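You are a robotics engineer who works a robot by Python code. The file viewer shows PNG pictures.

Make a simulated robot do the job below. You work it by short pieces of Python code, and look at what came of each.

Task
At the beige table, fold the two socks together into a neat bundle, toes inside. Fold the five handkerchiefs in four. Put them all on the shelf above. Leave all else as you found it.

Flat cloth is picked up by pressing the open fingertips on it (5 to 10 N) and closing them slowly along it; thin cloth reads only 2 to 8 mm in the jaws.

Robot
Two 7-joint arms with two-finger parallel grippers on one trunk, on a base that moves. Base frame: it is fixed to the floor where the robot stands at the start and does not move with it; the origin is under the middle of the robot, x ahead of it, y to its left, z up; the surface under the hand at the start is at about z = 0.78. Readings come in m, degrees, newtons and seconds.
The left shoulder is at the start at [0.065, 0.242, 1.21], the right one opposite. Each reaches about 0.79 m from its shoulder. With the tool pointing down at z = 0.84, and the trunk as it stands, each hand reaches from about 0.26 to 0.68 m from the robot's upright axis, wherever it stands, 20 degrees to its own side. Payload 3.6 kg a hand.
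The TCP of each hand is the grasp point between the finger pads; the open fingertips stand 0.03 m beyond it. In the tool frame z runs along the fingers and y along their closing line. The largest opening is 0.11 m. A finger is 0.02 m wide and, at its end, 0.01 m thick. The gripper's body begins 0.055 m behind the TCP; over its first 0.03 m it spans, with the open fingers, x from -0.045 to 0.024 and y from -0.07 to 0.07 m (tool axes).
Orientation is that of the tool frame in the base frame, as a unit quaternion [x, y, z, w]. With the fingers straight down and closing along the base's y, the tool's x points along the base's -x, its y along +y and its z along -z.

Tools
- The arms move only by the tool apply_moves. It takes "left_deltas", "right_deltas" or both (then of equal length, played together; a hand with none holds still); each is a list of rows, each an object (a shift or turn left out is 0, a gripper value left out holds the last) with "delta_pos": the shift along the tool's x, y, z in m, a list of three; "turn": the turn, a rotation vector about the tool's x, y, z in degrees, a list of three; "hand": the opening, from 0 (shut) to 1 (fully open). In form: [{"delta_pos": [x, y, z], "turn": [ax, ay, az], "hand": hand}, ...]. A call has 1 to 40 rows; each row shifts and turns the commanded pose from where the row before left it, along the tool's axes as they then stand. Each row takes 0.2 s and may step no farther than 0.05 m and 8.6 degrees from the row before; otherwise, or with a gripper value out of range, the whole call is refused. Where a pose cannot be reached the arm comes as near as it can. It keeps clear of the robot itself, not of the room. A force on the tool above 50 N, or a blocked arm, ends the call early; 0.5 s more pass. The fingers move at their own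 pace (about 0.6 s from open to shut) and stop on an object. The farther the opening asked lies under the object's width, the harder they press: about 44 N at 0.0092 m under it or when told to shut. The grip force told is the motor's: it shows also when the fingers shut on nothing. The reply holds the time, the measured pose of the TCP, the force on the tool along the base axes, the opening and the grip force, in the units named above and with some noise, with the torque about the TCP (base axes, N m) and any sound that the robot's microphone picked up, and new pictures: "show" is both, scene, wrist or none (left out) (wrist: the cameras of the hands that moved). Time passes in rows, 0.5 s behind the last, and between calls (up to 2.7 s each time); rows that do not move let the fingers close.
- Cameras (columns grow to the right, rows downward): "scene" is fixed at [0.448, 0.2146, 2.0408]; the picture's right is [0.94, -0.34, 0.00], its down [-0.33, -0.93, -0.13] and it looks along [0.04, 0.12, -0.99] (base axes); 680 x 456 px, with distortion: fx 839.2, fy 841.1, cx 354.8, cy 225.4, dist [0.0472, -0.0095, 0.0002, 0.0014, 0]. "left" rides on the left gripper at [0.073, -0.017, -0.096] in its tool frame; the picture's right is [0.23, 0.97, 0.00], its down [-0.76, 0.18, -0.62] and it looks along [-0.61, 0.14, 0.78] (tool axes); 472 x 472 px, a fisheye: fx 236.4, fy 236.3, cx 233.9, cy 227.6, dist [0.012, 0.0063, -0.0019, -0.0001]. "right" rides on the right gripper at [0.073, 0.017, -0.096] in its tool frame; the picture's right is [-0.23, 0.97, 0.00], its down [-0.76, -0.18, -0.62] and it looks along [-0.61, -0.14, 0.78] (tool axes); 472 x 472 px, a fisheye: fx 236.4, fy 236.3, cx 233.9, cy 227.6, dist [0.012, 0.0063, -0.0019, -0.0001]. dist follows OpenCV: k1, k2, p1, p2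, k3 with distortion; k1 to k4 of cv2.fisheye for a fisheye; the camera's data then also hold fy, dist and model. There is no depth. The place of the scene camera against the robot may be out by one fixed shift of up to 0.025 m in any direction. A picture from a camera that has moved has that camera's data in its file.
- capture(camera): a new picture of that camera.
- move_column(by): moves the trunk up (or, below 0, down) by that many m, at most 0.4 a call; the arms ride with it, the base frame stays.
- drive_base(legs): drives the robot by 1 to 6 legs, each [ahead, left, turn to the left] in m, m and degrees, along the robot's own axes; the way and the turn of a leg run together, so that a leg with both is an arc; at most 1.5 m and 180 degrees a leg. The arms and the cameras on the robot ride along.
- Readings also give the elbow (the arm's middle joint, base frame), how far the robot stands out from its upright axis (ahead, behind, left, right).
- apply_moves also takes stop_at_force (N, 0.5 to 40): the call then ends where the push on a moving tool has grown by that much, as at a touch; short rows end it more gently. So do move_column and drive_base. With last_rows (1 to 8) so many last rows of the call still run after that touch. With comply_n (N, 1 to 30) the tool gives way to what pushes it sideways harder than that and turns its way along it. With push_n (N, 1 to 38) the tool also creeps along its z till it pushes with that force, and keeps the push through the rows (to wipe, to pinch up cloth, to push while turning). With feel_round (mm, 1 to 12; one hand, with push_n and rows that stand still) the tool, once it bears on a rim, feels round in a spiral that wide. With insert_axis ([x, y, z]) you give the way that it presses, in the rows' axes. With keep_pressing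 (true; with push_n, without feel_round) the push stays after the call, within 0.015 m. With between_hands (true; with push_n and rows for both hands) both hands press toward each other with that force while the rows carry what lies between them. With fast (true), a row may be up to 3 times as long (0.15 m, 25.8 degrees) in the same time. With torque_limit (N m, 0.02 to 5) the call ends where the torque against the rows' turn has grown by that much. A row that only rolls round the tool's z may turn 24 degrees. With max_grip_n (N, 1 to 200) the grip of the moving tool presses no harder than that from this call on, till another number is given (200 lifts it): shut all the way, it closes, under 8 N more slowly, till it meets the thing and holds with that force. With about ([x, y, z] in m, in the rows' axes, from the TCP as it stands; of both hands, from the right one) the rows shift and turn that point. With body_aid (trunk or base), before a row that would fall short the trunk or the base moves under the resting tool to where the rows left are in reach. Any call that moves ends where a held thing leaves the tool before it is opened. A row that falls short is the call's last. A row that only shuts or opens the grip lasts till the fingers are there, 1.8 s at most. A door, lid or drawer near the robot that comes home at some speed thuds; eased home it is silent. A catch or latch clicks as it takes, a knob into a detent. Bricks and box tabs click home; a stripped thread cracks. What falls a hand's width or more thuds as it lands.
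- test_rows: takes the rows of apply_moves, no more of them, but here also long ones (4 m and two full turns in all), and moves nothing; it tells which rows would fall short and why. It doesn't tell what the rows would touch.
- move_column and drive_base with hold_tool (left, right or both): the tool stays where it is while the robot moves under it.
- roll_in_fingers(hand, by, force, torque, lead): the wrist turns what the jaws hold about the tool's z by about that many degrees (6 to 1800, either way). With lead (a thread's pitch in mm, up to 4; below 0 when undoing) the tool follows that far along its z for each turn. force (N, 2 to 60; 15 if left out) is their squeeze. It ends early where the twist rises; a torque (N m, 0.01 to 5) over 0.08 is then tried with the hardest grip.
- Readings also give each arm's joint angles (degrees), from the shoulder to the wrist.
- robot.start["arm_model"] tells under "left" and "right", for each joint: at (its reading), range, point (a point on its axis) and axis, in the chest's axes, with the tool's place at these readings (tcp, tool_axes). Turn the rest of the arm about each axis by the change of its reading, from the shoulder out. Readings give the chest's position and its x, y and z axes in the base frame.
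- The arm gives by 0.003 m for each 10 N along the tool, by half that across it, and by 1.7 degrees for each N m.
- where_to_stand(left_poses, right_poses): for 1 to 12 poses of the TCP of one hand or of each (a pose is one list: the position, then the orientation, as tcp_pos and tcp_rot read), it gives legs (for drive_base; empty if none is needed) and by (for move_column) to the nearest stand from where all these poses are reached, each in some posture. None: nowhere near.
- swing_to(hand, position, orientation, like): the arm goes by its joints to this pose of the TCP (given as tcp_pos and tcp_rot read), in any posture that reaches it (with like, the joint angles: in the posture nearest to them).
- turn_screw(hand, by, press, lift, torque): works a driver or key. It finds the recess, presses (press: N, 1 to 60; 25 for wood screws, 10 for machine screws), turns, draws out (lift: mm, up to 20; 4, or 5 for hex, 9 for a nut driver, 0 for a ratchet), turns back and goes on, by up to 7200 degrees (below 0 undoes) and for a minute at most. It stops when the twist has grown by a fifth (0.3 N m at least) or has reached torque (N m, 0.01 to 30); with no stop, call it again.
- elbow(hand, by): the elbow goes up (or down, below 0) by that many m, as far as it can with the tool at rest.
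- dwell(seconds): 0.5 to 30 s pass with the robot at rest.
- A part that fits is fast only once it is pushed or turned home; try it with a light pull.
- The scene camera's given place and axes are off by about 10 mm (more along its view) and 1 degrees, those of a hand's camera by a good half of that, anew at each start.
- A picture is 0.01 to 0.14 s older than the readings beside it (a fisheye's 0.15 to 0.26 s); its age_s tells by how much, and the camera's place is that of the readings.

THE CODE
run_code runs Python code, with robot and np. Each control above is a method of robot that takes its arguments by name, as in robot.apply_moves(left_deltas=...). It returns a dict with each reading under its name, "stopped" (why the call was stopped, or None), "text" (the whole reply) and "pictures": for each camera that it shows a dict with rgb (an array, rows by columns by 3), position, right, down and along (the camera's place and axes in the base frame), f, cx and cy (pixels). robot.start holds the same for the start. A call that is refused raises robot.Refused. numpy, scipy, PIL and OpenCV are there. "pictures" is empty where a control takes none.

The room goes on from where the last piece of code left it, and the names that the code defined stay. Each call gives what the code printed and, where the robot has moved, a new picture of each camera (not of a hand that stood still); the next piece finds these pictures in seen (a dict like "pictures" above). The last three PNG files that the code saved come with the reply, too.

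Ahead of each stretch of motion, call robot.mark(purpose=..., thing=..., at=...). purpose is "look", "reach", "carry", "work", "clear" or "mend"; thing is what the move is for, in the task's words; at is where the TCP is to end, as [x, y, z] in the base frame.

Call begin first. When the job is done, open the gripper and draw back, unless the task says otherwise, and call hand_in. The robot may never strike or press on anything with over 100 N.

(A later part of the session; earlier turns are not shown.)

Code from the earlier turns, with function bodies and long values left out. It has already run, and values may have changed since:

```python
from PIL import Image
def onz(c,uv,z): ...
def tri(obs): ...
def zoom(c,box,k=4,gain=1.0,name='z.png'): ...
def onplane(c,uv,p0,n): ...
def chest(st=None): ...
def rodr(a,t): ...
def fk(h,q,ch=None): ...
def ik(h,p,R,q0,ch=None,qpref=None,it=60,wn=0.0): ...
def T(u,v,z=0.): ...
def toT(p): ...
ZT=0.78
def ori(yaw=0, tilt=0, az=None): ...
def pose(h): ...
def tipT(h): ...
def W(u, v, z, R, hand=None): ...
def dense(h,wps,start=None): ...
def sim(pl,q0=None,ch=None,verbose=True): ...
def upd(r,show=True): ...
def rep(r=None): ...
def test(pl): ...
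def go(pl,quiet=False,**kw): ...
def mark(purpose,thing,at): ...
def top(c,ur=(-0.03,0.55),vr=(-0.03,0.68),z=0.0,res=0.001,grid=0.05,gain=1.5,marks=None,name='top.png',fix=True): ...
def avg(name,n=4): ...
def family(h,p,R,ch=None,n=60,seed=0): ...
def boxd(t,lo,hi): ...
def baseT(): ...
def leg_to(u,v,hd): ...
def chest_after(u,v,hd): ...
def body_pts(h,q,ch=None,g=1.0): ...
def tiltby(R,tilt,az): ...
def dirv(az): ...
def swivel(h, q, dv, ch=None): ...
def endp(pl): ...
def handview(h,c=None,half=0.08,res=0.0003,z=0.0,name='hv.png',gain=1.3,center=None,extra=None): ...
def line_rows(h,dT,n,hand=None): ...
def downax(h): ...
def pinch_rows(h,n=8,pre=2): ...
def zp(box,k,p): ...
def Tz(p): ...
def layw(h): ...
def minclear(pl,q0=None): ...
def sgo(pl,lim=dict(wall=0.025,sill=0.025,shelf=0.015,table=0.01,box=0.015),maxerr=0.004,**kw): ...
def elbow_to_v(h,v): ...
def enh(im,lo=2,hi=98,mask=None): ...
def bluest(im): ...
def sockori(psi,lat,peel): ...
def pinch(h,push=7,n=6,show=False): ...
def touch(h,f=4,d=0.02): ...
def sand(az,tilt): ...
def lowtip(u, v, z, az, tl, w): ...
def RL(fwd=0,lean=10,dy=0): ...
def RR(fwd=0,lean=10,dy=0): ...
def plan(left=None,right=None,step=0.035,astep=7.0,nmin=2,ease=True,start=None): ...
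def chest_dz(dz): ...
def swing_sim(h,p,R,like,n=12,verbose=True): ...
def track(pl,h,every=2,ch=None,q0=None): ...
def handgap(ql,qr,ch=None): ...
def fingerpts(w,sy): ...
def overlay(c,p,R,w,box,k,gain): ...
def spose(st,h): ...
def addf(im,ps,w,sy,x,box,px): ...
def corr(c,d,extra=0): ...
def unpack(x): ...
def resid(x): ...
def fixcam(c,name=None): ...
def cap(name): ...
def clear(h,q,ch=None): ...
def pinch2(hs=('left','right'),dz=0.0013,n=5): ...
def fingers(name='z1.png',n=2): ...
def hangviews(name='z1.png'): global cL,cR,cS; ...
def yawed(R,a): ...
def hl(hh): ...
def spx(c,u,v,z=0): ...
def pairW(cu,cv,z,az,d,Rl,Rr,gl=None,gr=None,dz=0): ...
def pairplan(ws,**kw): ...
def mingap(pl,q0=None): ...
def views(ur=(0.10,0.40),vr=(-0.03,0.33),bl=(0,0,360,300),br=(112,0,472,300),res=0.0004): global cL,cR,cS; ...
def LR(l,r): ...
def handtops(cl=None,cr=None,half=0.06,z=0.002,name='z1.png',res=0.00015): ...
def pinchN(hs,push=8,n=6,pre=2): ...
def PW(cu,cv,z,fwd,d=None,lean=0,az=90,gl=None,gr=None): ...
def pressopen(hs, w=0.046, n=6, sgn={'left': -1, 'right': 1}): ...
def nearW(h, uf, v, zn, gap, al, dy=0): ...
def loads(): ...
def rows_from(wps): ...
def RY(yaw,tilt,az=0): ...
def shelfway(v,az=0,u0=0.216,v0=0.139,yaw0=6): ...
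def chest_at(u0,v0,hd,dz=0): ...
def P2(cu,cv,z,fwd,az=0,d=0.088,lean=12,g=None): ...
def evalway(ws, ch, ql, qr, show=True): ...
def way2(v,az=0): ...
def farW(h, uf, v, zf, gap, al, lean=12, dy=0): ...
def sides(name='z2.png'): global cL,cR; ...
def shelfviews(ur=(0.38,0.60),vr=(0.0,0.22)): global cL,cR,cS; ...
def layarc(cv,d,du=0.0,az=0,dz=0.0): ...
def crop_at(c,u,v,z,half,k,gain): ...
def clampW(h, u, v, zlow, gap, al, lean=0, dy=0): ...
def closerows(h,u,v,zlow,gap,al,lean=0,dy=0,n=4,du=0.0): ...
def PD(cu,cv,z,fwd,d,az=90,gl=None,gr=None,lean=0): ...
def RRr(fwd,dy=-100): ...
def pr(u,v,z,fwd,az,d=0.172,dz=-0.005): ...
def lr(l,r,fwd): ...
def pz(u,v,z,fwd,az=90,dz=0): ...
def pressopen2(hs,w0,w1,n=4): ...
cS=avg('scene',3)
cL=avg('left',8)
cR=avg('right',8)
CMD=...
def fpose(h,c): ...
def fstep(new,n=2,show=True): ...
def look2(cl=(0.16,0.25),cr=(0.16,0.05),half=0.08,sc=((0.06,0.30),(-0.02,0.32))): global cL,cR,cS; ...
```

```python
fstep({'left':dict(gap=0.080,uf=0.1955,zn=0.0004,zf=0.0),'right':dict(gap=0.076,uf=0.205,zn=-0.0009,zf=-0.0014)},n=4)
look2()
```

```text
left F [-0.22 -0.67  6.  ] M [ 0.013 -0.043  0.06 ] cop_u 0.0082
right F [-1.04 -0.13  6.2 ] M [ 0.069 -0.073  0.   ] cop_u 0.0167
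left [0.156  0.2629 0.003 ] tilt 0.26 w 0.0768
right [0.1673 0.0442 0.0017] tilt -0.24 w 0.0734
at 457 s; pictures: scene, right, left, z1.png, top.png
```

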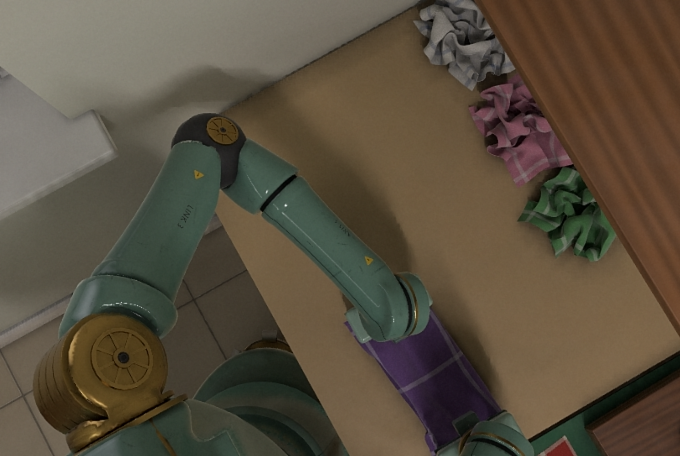

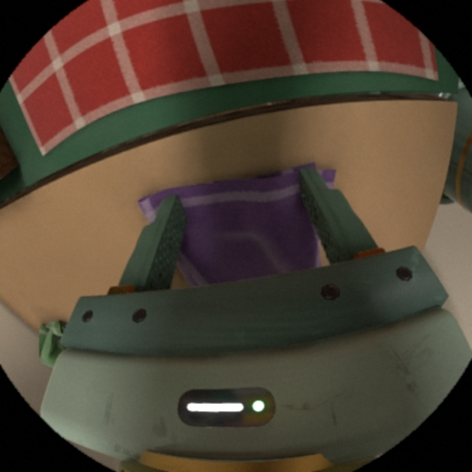

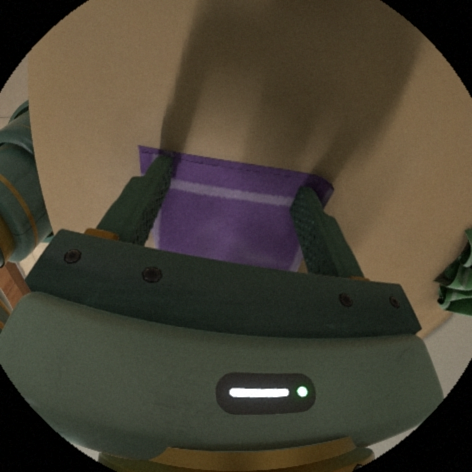

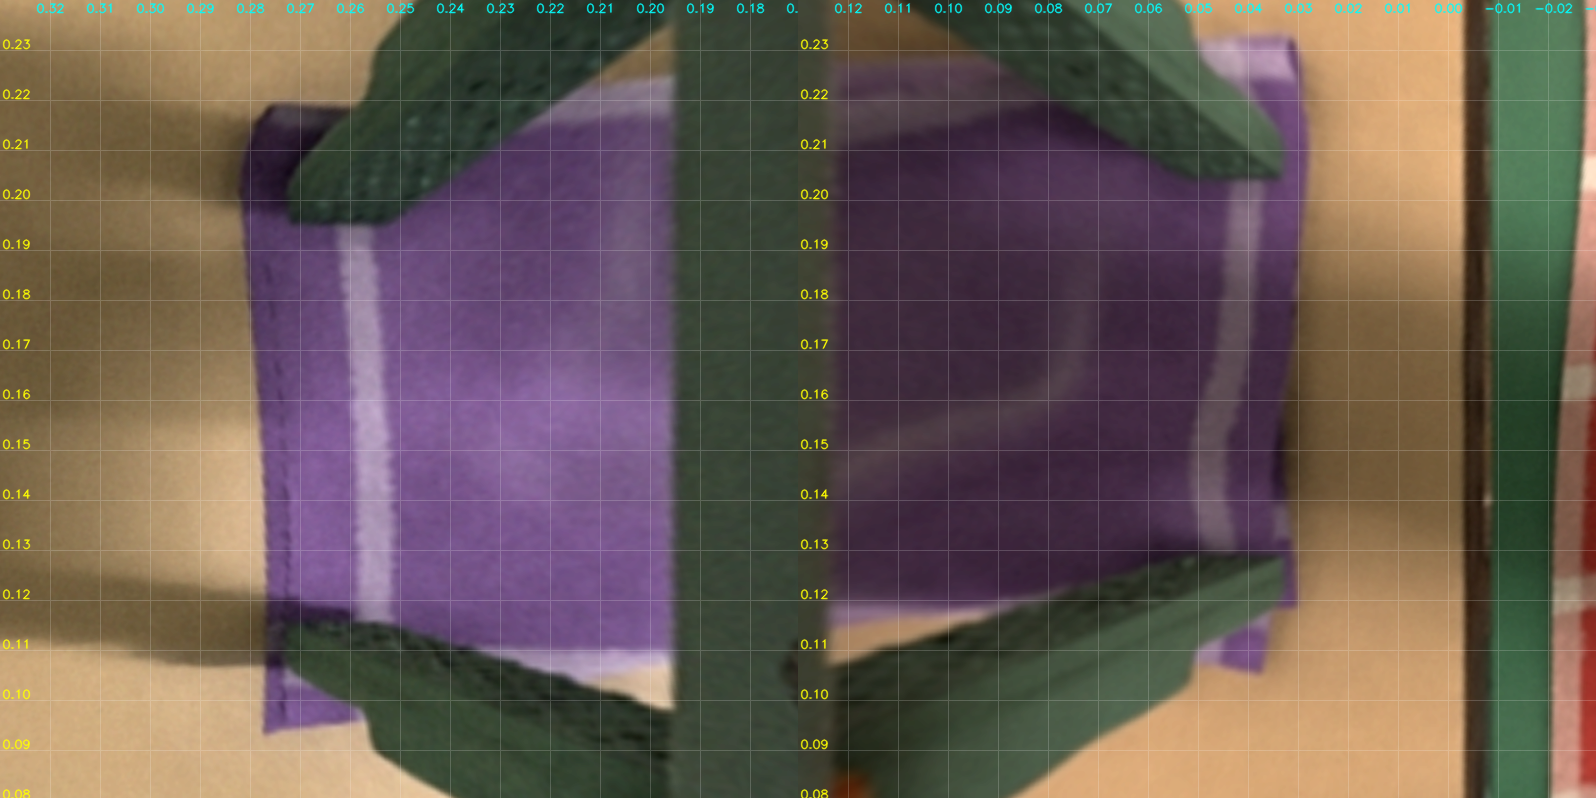

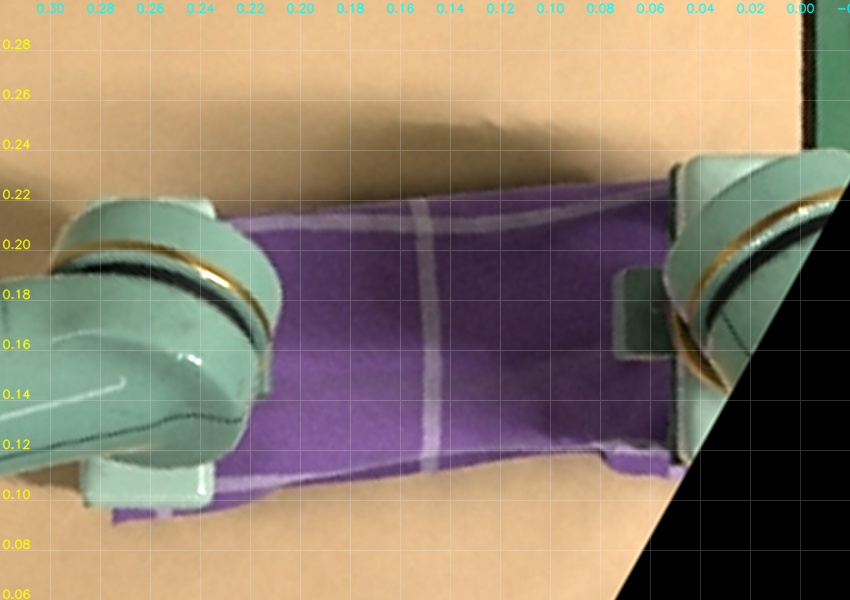

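```python
def cmdstart(hs): return {h:fpose(h,CMD[h])[:2] for h in hs}
g5=(0.05-0.0028)/0.11; g4=(0.04-0.0028)/0.11
wl=[W(0.156,0.2625,0.018,RL(0,0,0)),W(0.158,0.235,0.04,ori(-62),0.58),W(0.163,0.175,0.04,ori(-15),g5),W(0.165,0.152,0.028,ori(5),g5)]
wr=[W(0.167,0.044,0.018,RR(0,0,0)),W(0.168,0.01,0.05,RR(0,0,0),0.5),W(0.169,-0.02,0.07,RR(0,0,0),g4),W(0.17,-0.025,0.075,RR(0,0,0),g4)]
pl=plan(wl,wr,step=0.03,astep=8.2,start=cmdstart(['left','right']))
sim(pl); print(mingap(pl))
mark('reach','purple handkerchief',wl[-1][0])
sgo(pl)
for _ in range(2): cap('scene')
cS=avg('scene',3); cL=avg('left',3)
top(cL,(0.06,0.26),(0.0,0.31),z=0.003,res=0.0003,grid=0.02,gain=2.0,name='z1.png',fix=False)
top(cS,(0.06,0.30),(-0.02,0.32),res=0.0004,grid=0.02,gain=2,fix=False);
```

```text
left n 18 err 0.0002 q [  65.   23.  -86.  109.   94. -111.  126.] elbowT [0.115 0.437 1.039] {'wall': (0.047, 'upper'), 'sill': (0.032, 'upper'), 'shelf': (0.196, 'fore'), 'box': (0.161, 'body'), 'table': (0.082, 'body')}
right n 18 err 0.0002 q [  56.   34.  -68.  120.  105. -129.   32.] elbowT [ 0.074 -0.294  1.026] {'wall': (0.553, 'fore'), 'sill': (0.51, 'body'), 'shelf': (0.174, 'fore'), 'box': (0.092, 'finger'), 'table': (0.08, 'body')}
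(0.051, 'body', 'body')
  | left joints allow a turn about the tool's z of: [300.0, -40.0]
  | right joints allow a turn about the tool's z of: [140.0, -220.0]
  | stops so far: 1
left tip [0.165  0.1523 0.0274] w 0.047 F [-0.2, -0.1, -0.6] elbowT [0.117 0.437 1.042] q [65, 22, -87, 109, 94, -110, 126]
right tip [ 0.1706 -0.0251  0.0755] w 0.0376 F [0.3, -0.4, 0.4] elbowT [ 0.076 -0.294  1.028] q [56, 34, -68, 120, 105, -128, 32]
at 461 s; pictures: scene, right, left, z1.png, top.png
```

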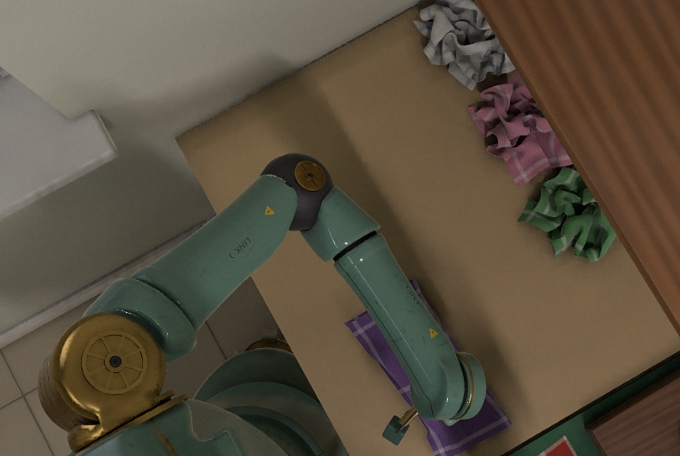

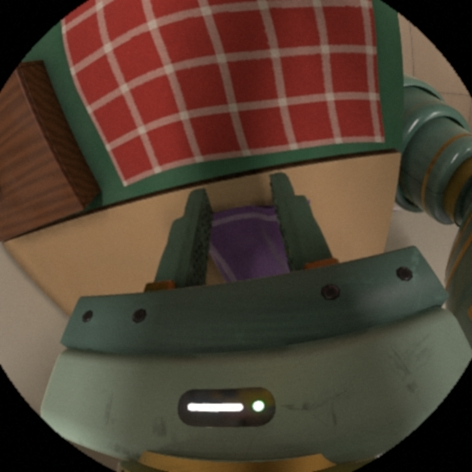

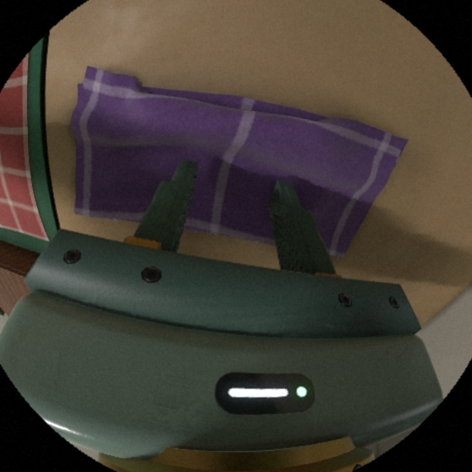

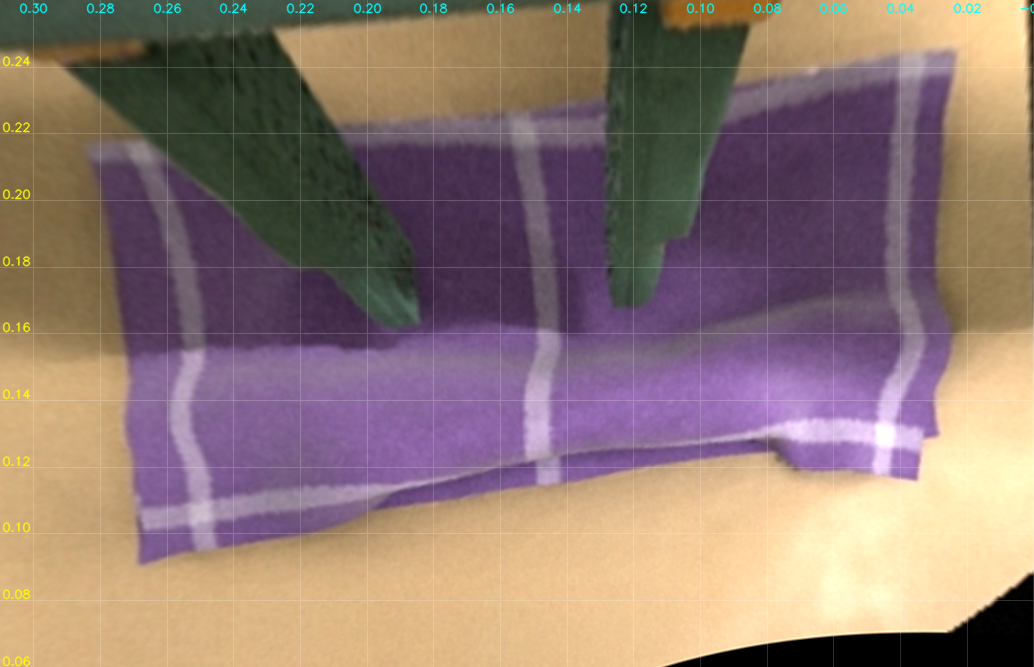

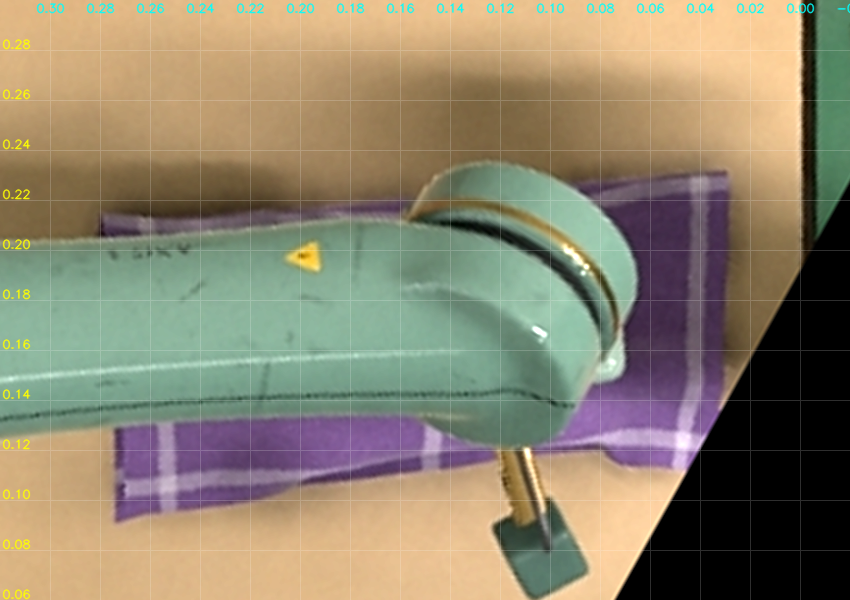

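```python
pl=plan([W(0.167,0.151,0.0045,ori(5))],step=0.009,nmin=3)
mark('reach','purple handkerchief',pl['left']['p'][-1])
sgo(pl,quiet=True)
pinchN(['left']); loads()
cL=avg('left',3); zoom(cL,(40,30,440,290),3.5,2.0,'z1.png');
```

```text
left pinch: w 0.0021 grip 22.2 tip [0.1666 0.1502 0.0026] F [0.1, 0.5, 8.1] None
took 7.8
left F [0.18 0.48 8.1 ] M [ 0.016 -0.023  0.01 ] cop_u 0.0022
right F [ 0.2  -0.03  0.3 ] M [ 0.012  0.008 -0.01 ] cop_u -0.0469
at 470 s; pictures: scene, left, z1.png
```

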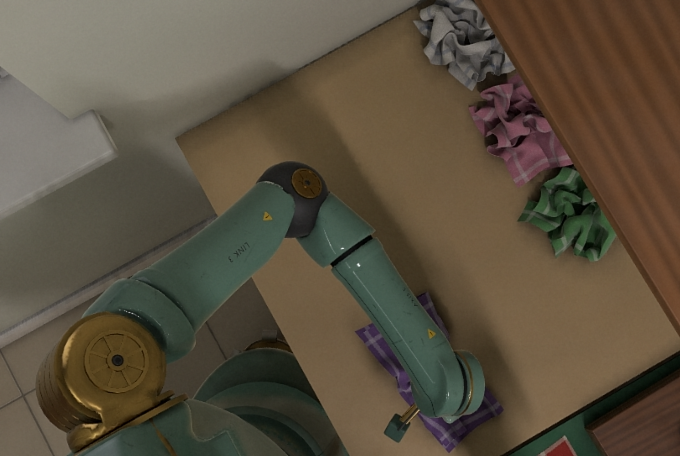

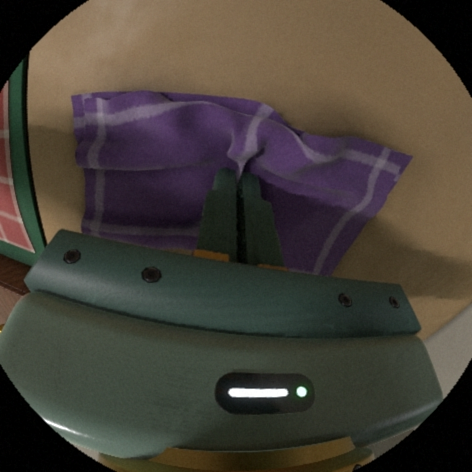

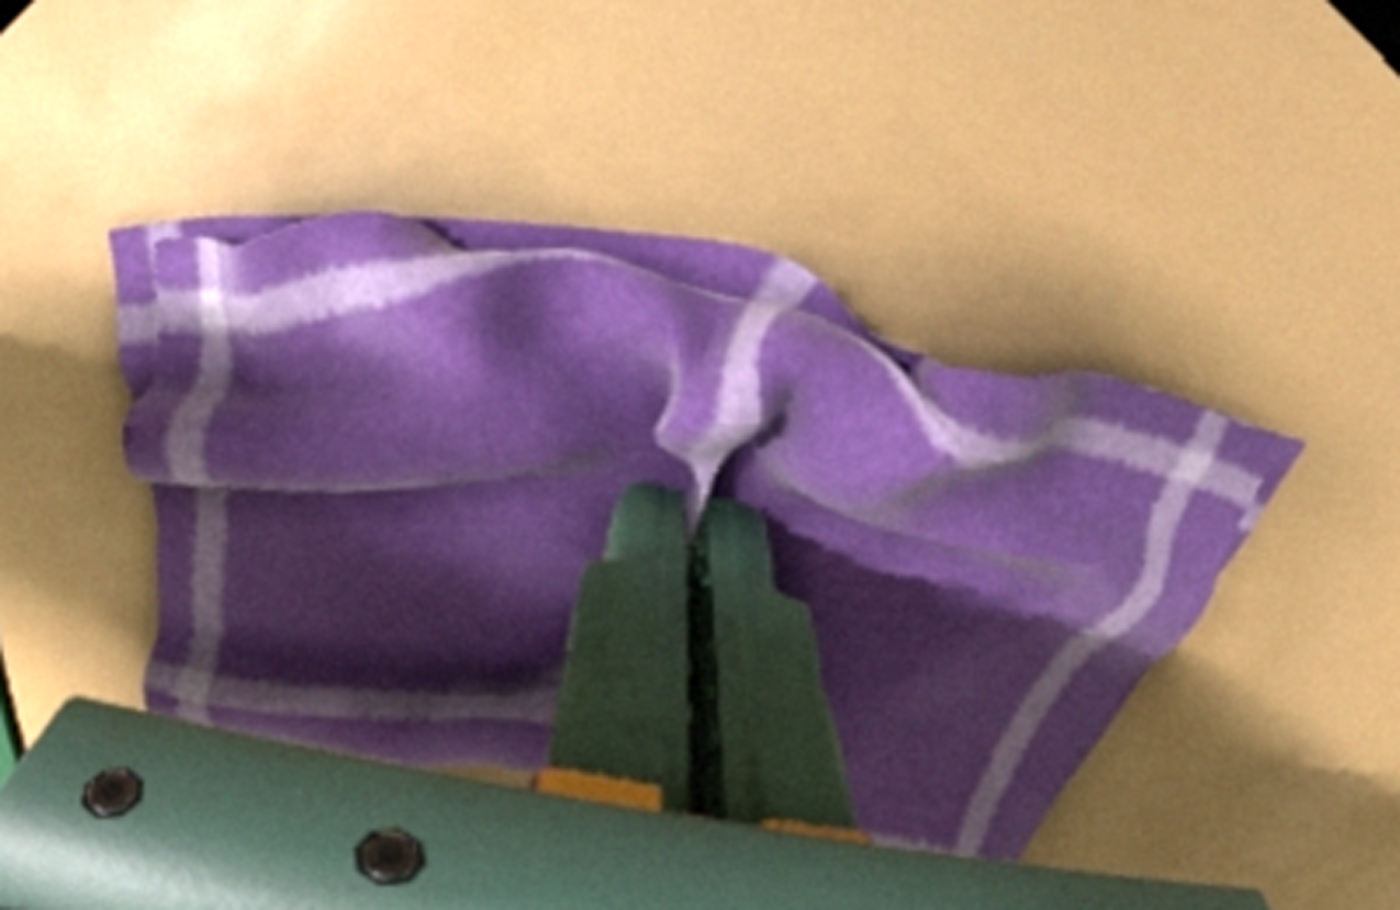

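```python
p0,R0=pose('left')
wl=[W(0.167,0.151,0.03,ori(5)),W(0.17,0.153,0.10,ori(3)),W(0.20,0.17,0.16,RY(-25,6,0)),W(0.24,0.19,0.22,RY(-60,20,0)),W(0.265,0.205,0.28,RY(-85,30,0))]
pl=plan(wl,step=0.03,astep=8,start={'left':(p0-np.array([0,0,0.0024]),R0)})
sim(pl)
mark('carry','purple handkerchief',wl[-1][0])
sgo(pl)
for _ in range(2): cap('scene')
cS=avg('scene',3); cL=avg('left',3); cR=avg('right',2)
zoom(cL,(110,50,400,270),4.5,2.0,'z1.png');
```

```text
left n 20 err 0.0001 q [  86.   30.  -67.  126.  113. -139.   51.] elbowT [0.142 0.477 1.154] {'wall': (0.103, 'upper'), 'sill': (0.123, 'upper'), 'shelf': (0.079, 'body'), 'box': (0.148, 'body'), 'table': (0.082, 'body')}
  | left joints allow a turn about the tool's z of: [230.0, -130.0]
  | stops so far: 1
left tip [0.2653 0.2062 0.2794] w 0.0021 F [-0.3, -0.1, 0.0] elbowT [0.141 0.48  1.152] q [86, 31, -67, 126, 112, -139, 51]
right tip [ 0.1706 -0.0249  0.0756] w 0.0376 F [0.1, 0.1, 0.1] elbowT [ 0.076 -0.294  1.028] q [56, 34, -68, 120, 105, -129, 32]
at 475 s; pictures: scene, left, z1.png
```

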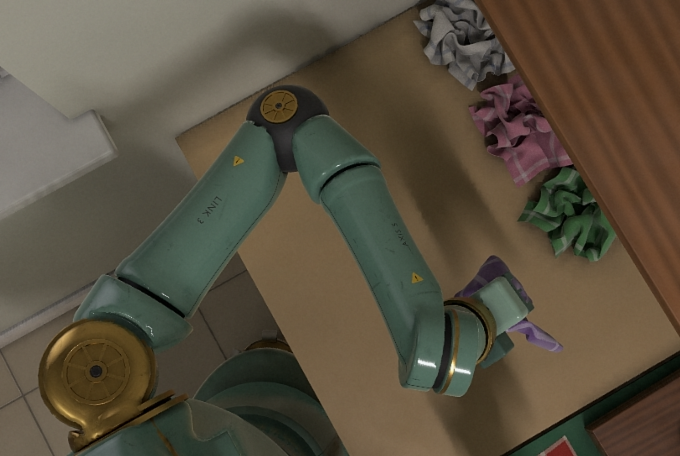

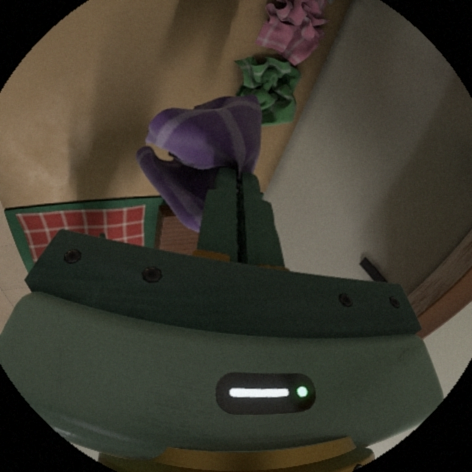

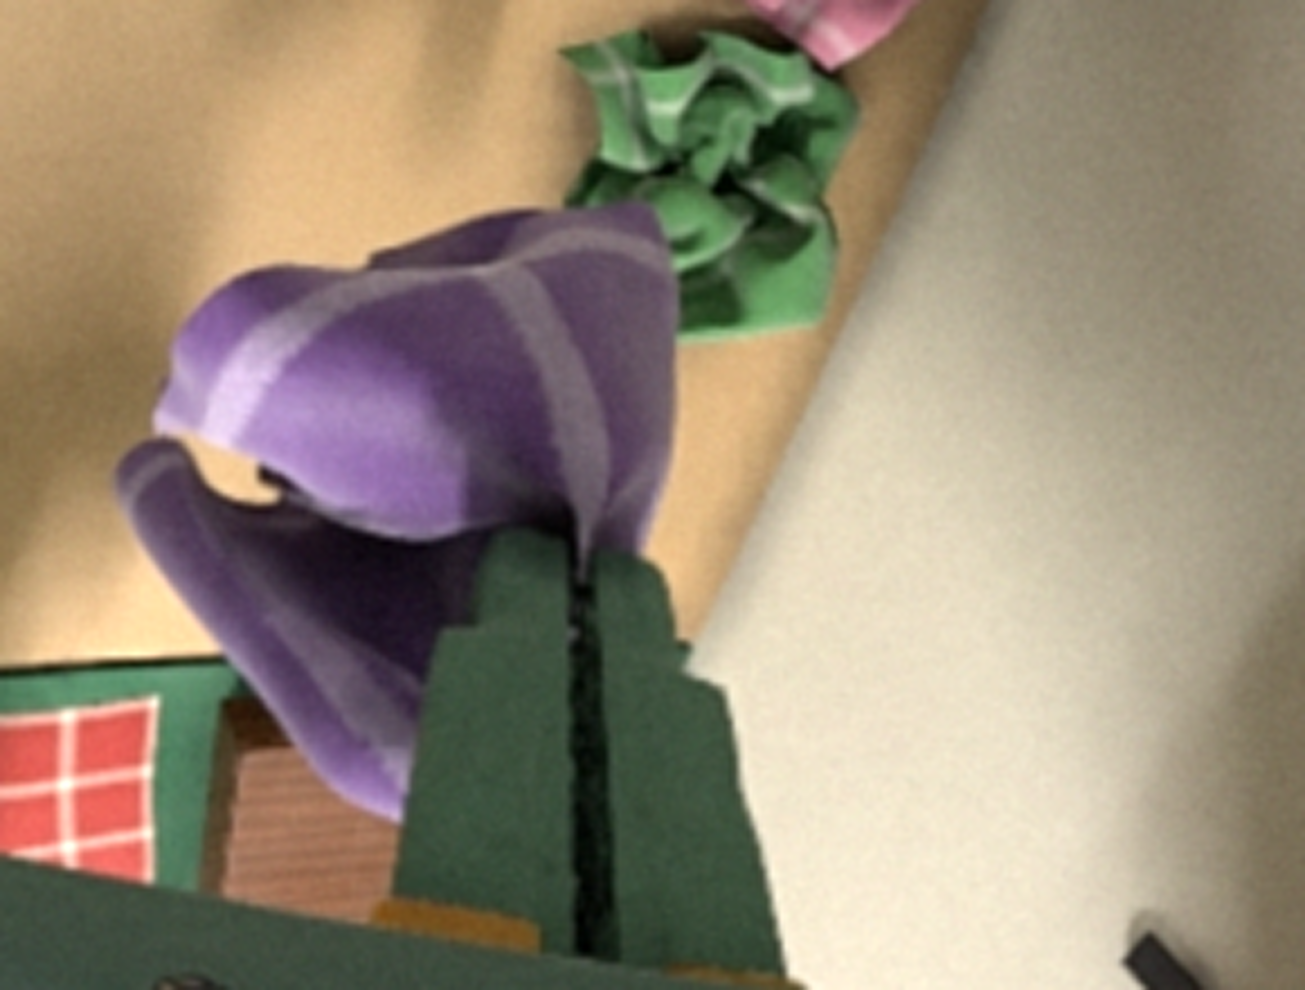

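```python
cS=avg('scene',8)
zoom(cS,(430,230,590,390),6,1.6,'z2.png')
for nm,px in (('near open corner',(145,143)),('tube end',(138,156)),('far edge top',(254,96))):
    print(nm,[Tz(onz(cL,np.array(px,float),ZT+z)).round(3).tolist() for z in (0.18,0.2,0.22,0.25)])
```

```text
near open corner [[0.231, 0.188, 0.18], [0.226, 0.197, 0.2], [0.221, 0.205, 0.22], [0.214, 0.218, 0.25]]
tube end [[0.226, 0.175, 0.18], [0.222, 0.185, 0.2], [0.218, 0.195, 0.22], [0.211, 0.209, 0.25]]
far edge top [[0.328, 0.25, 0.18], [0.313, 0.252, 0.2], [0.299, 0.254, 0.22], [0.277, 0.258, 0.25]]
at 475 s; pictures: z2.png
```

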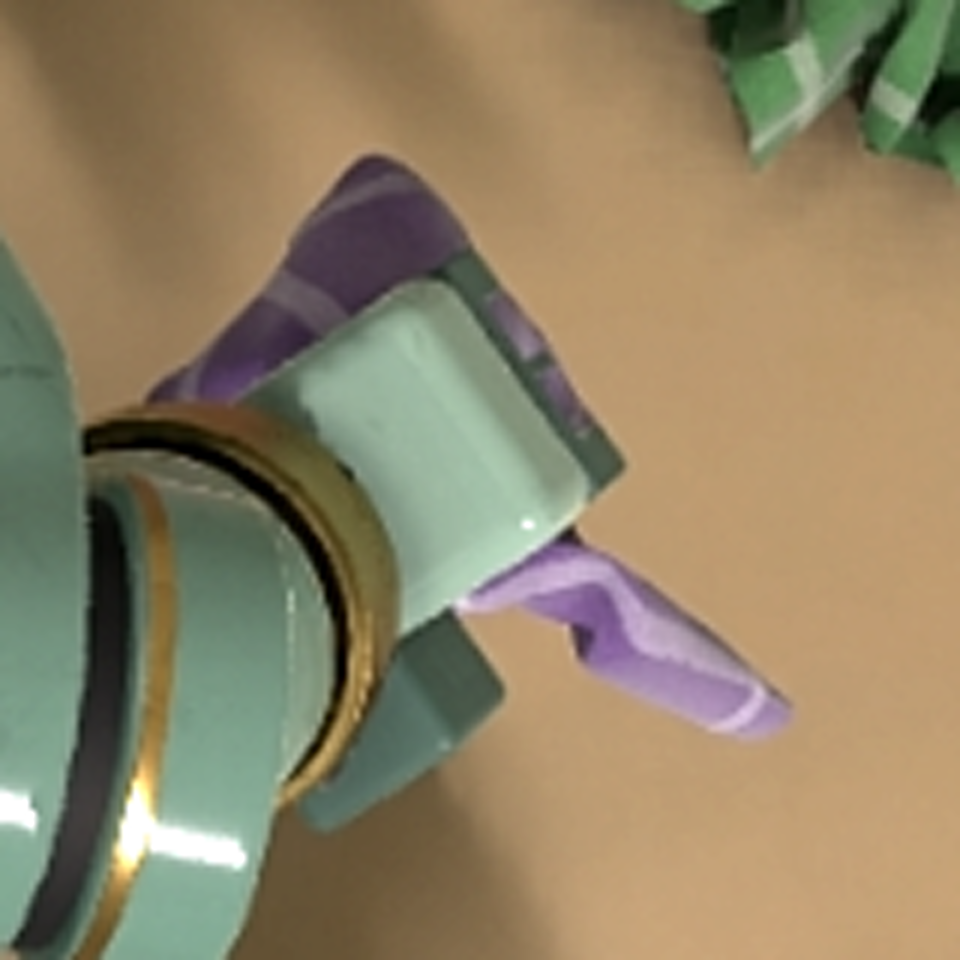

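```python
wl=[W(0.245,0.18,0.20,RY(-82,14,0)),W(0.222,0.155,0.125,RY(-80,0,0))]
pl=plan(wl,step=0.03,astep=8)
mark('mend','purple handkerchief',W(0.222,0.155,0.003,ori(-80))[0])
sgo(pl,quiet=True)
cS=avg('scene',3); cL=avg('left',3); cR=avg('right',3)
Image.fromarray(np.hstack([zoom(cL,(90,50,400,290),3,2.0,None),zoom(cR,(0,100,472,340),3,1.7,None)[:, :1000]])).save('z1.png')
```

```text
at 477 s; pictures: scene, left, z1.png
```

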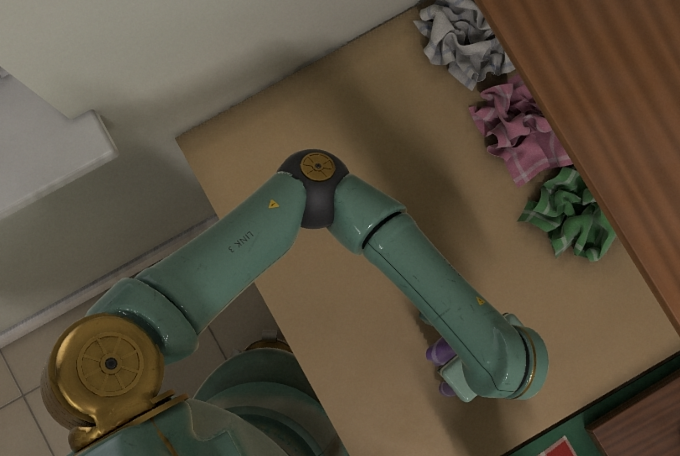

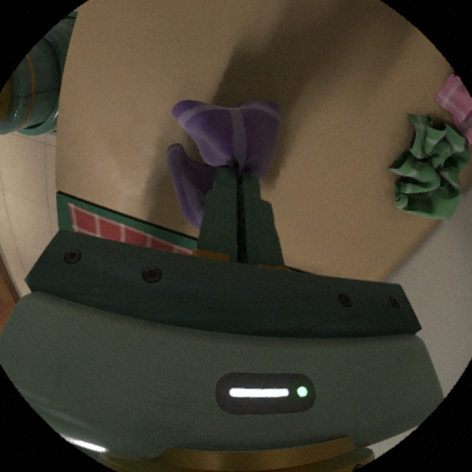

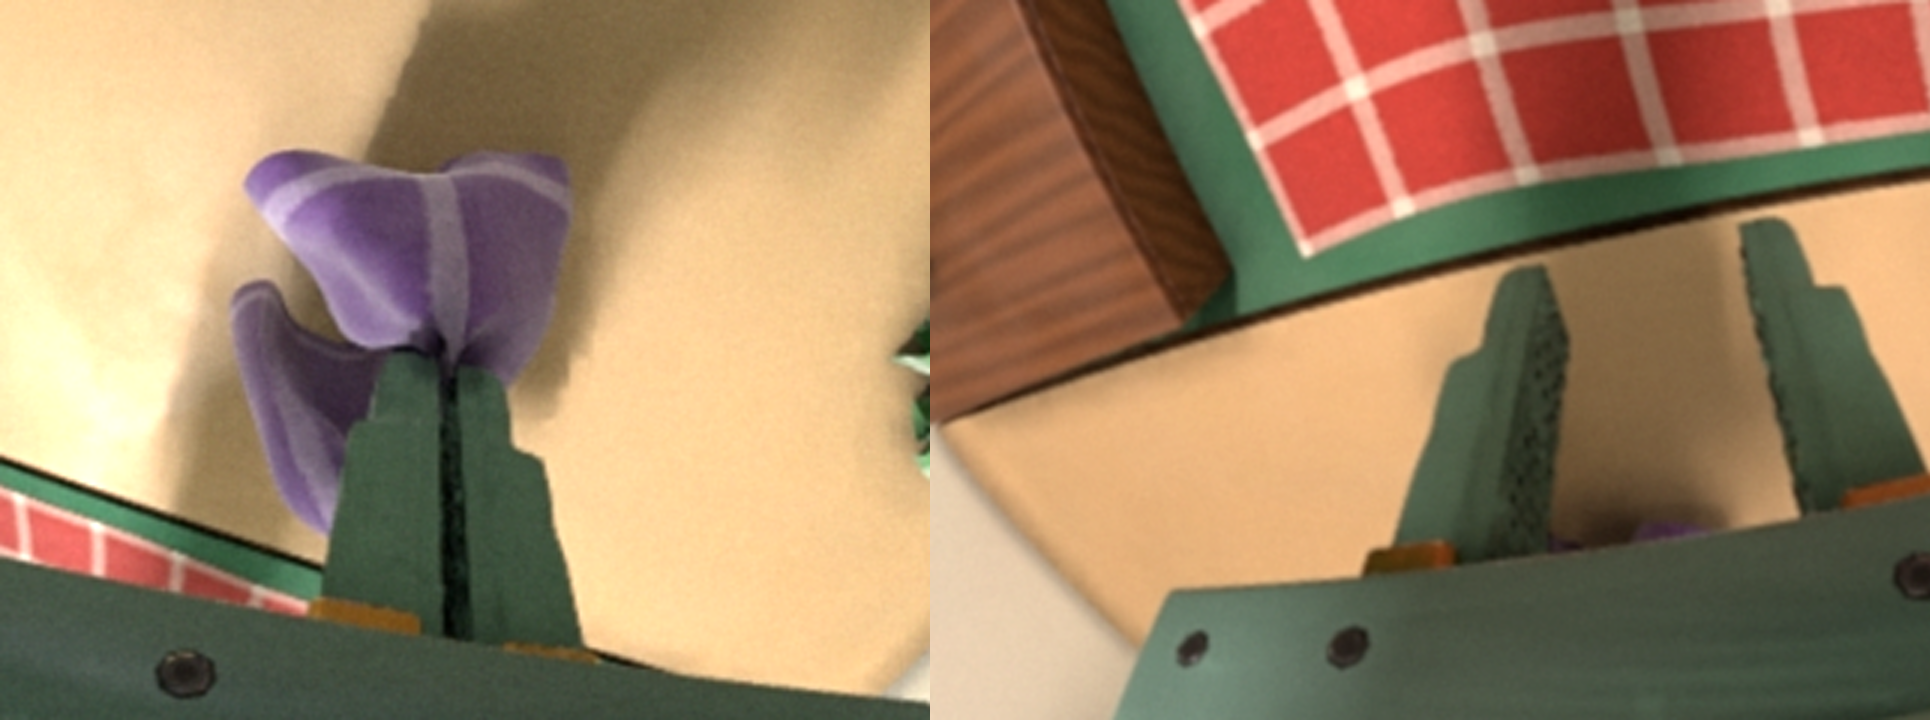

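```python
pl=plan([W(0.222,0.148,0.065,RY(-80,0,0))],step=0.015)
sgo(pl,quiet=True)
cS=avg('scene',3); cL=avg('left',3); cR=avg('right',3)
Image.fromarray(np.hstack([zoom(cL,(70,50,400,290),3.4,2.0,None),zoom(cS,(390,270,570,450),4.533,1.5,None)[:816]])).save('z1.png')
```

```text
at 479 s; pictures: scene, left, z1.png
```

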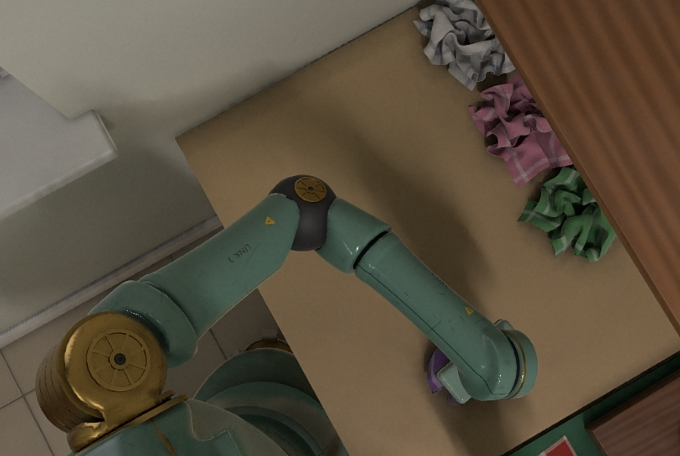

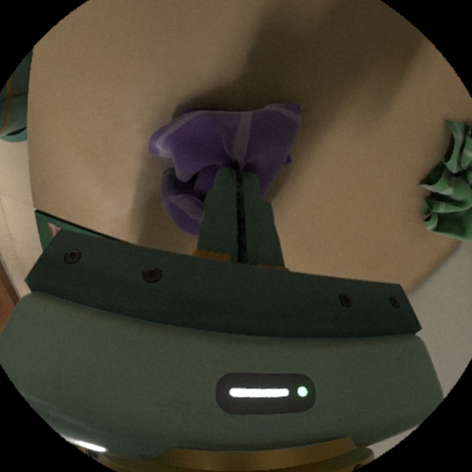

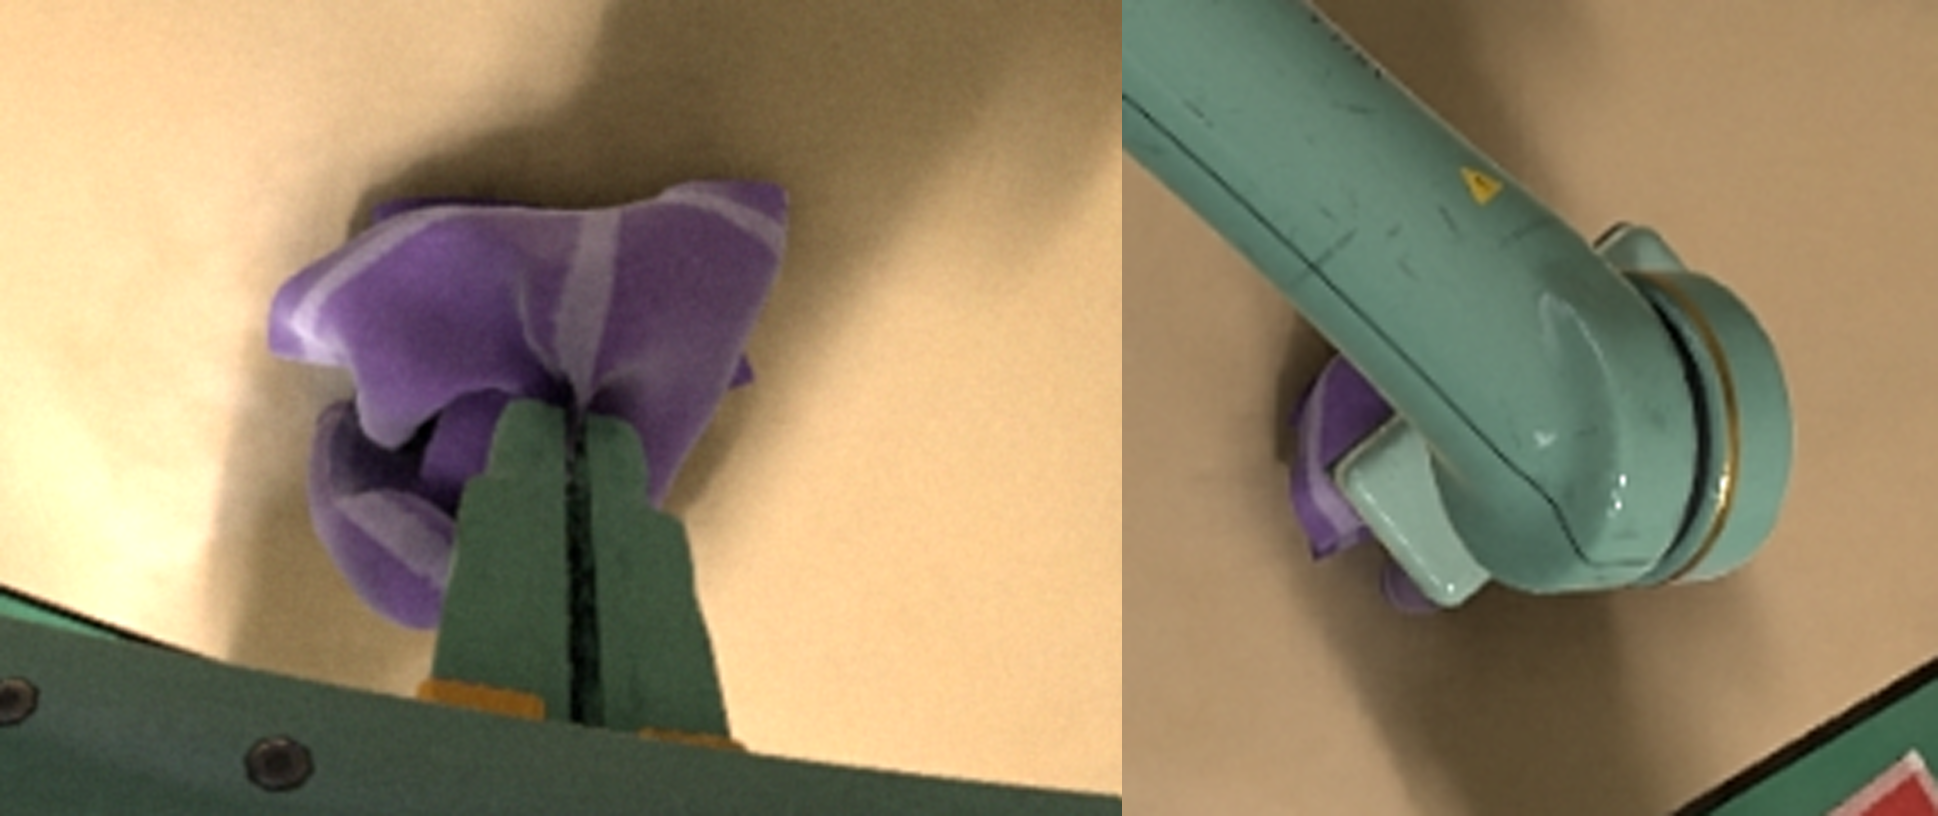

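```python
wl=[W(0.218,0.150,0.125,RY(-82,-3,0)),W(0.12,0.158,0.14,RY(-88,-22,0)),W(-0.02,0.16,0.135,RY(-90,-42,0)),W(-0.04,0.16,0.10,RY(-90,-44,0)),W(-0.04,0.16,0.04,RY(-90,-44,0))]
pl=plan(wl,step=0.03,astep=8); sim(pl); test(pl)
```

```text
left n 15 err 0.0000 q [  47.   24.  -80.  113.  130. -123.   41.] elbowT [0.054 0.443 0.973] {'wall': (0.134, 'upper'), 'sill': (0.094, 'upper'), 'shelf': (0.095, 'fore'), 'box': (0.173, 'body'), 'table': (0.051, 'body')}
test: every row is in reach
at 479 s; pictures: scene
```

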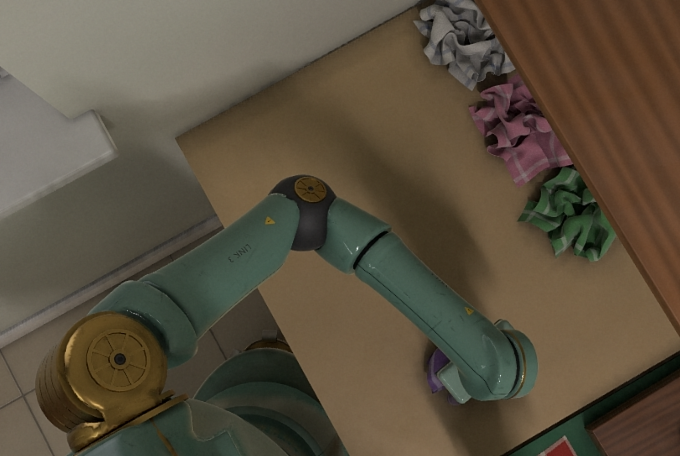

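```python
mark('work','purple handkerchief',wl[-1][0])
sgo(pl,quiet=True)
cS=avg('scene',3); cL=avg('left',3)
zoom(cL,(90,30,420,290),3.4,2.2,'z1.png');
```

```text
at 483 s; pictures: scene, left, z1.png
```

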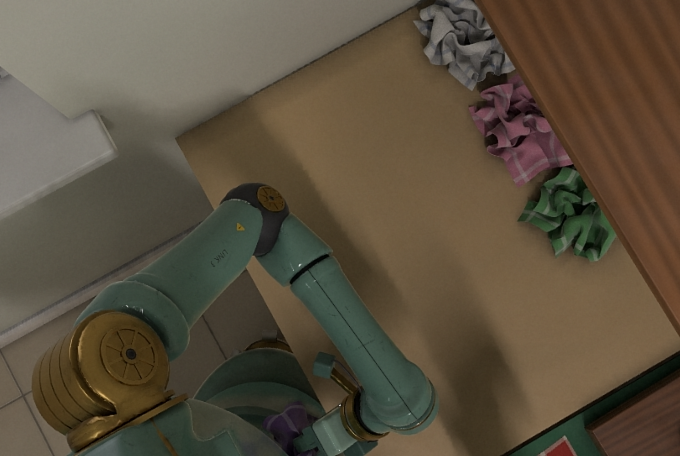

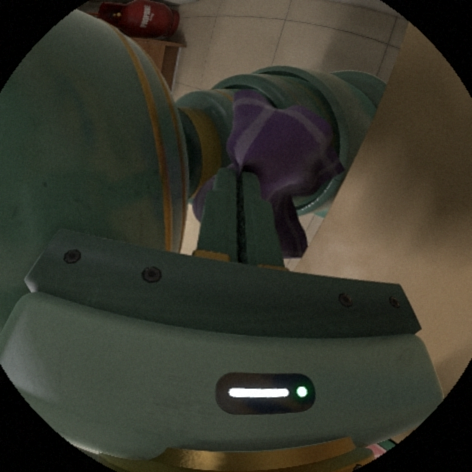

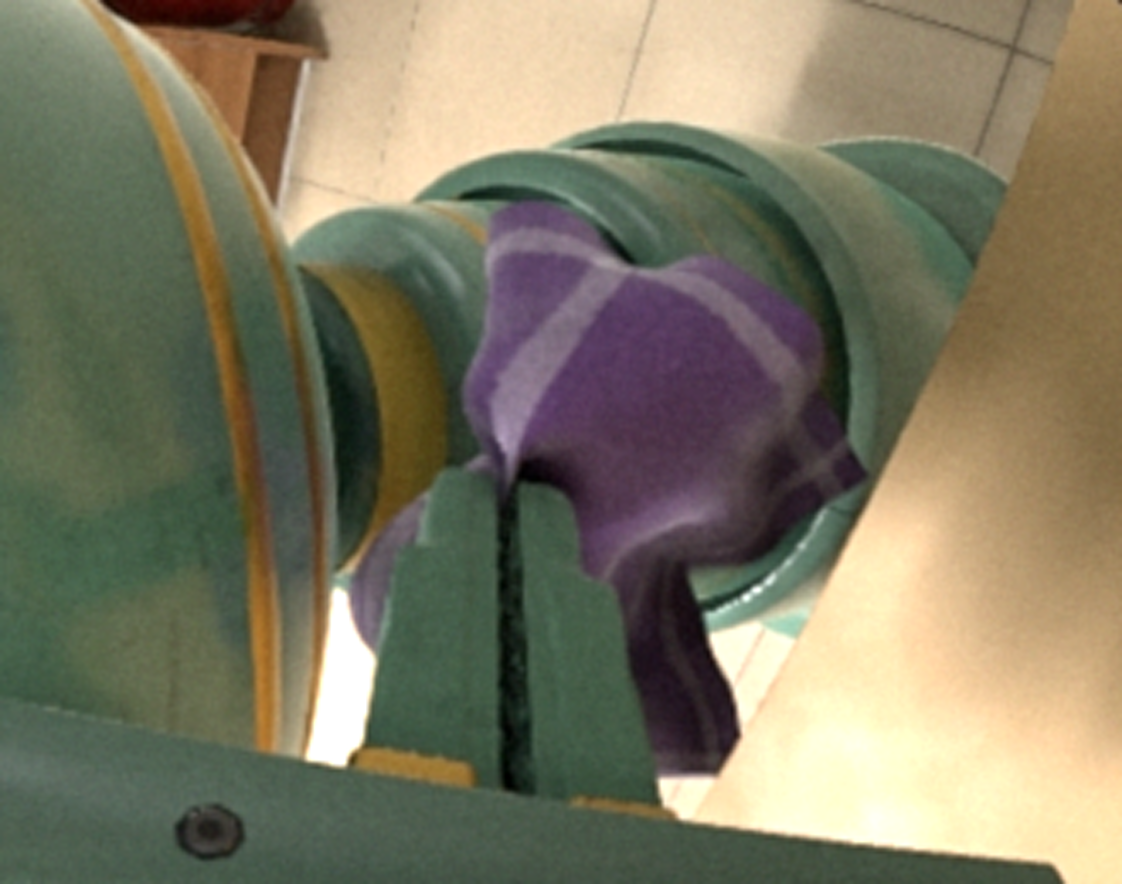

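```python
wl=[W(-0.015,0.16,0.028,RY(-90,-44,0)),W(0.06,0.16,0.022,RY(-90,-42,0)),W(0.14,0.16,0.018,RY(-90,-38,0)),W(0.21,0.16,0.016,RY(-90,-34,0))]
pl=plan(wl,step=0.022,astep=8); sim(pl)
mark('work','purple handkerchief',wl[-1][0])
sgo(pl,quiet=True)
for _ in range(2): cap('scene')
cS=avg('scene',4); cL=avg('left',3); cR=avg('right',3)
top(cS,(0.04,0.30),(0.02,0.30),res=0.0003,grid=0.02,gain=2,fix=False)
Image.fromarray(np.hstack([zoom(cL,(50,50,350,290),3.2,2.0,None),zoom(cR,(100,100,400,340),3.2,1.7,None)])).save('z1.png')
```

```text
left n 14 err 0.0001 q [  62.    7.  -70.   59.  129. -136.   11.] elbowT [0.124 0.355 1.027] {'wall': (0.136, 'upper'), 'sill': (0.095, 'upper'), 'shelf': (0.155, 'fore'), 'box': (0.133, 'body'), 'table': (0.037, 'body')}
at 486 s; pictures: scene, left, top.png, z1.png
```

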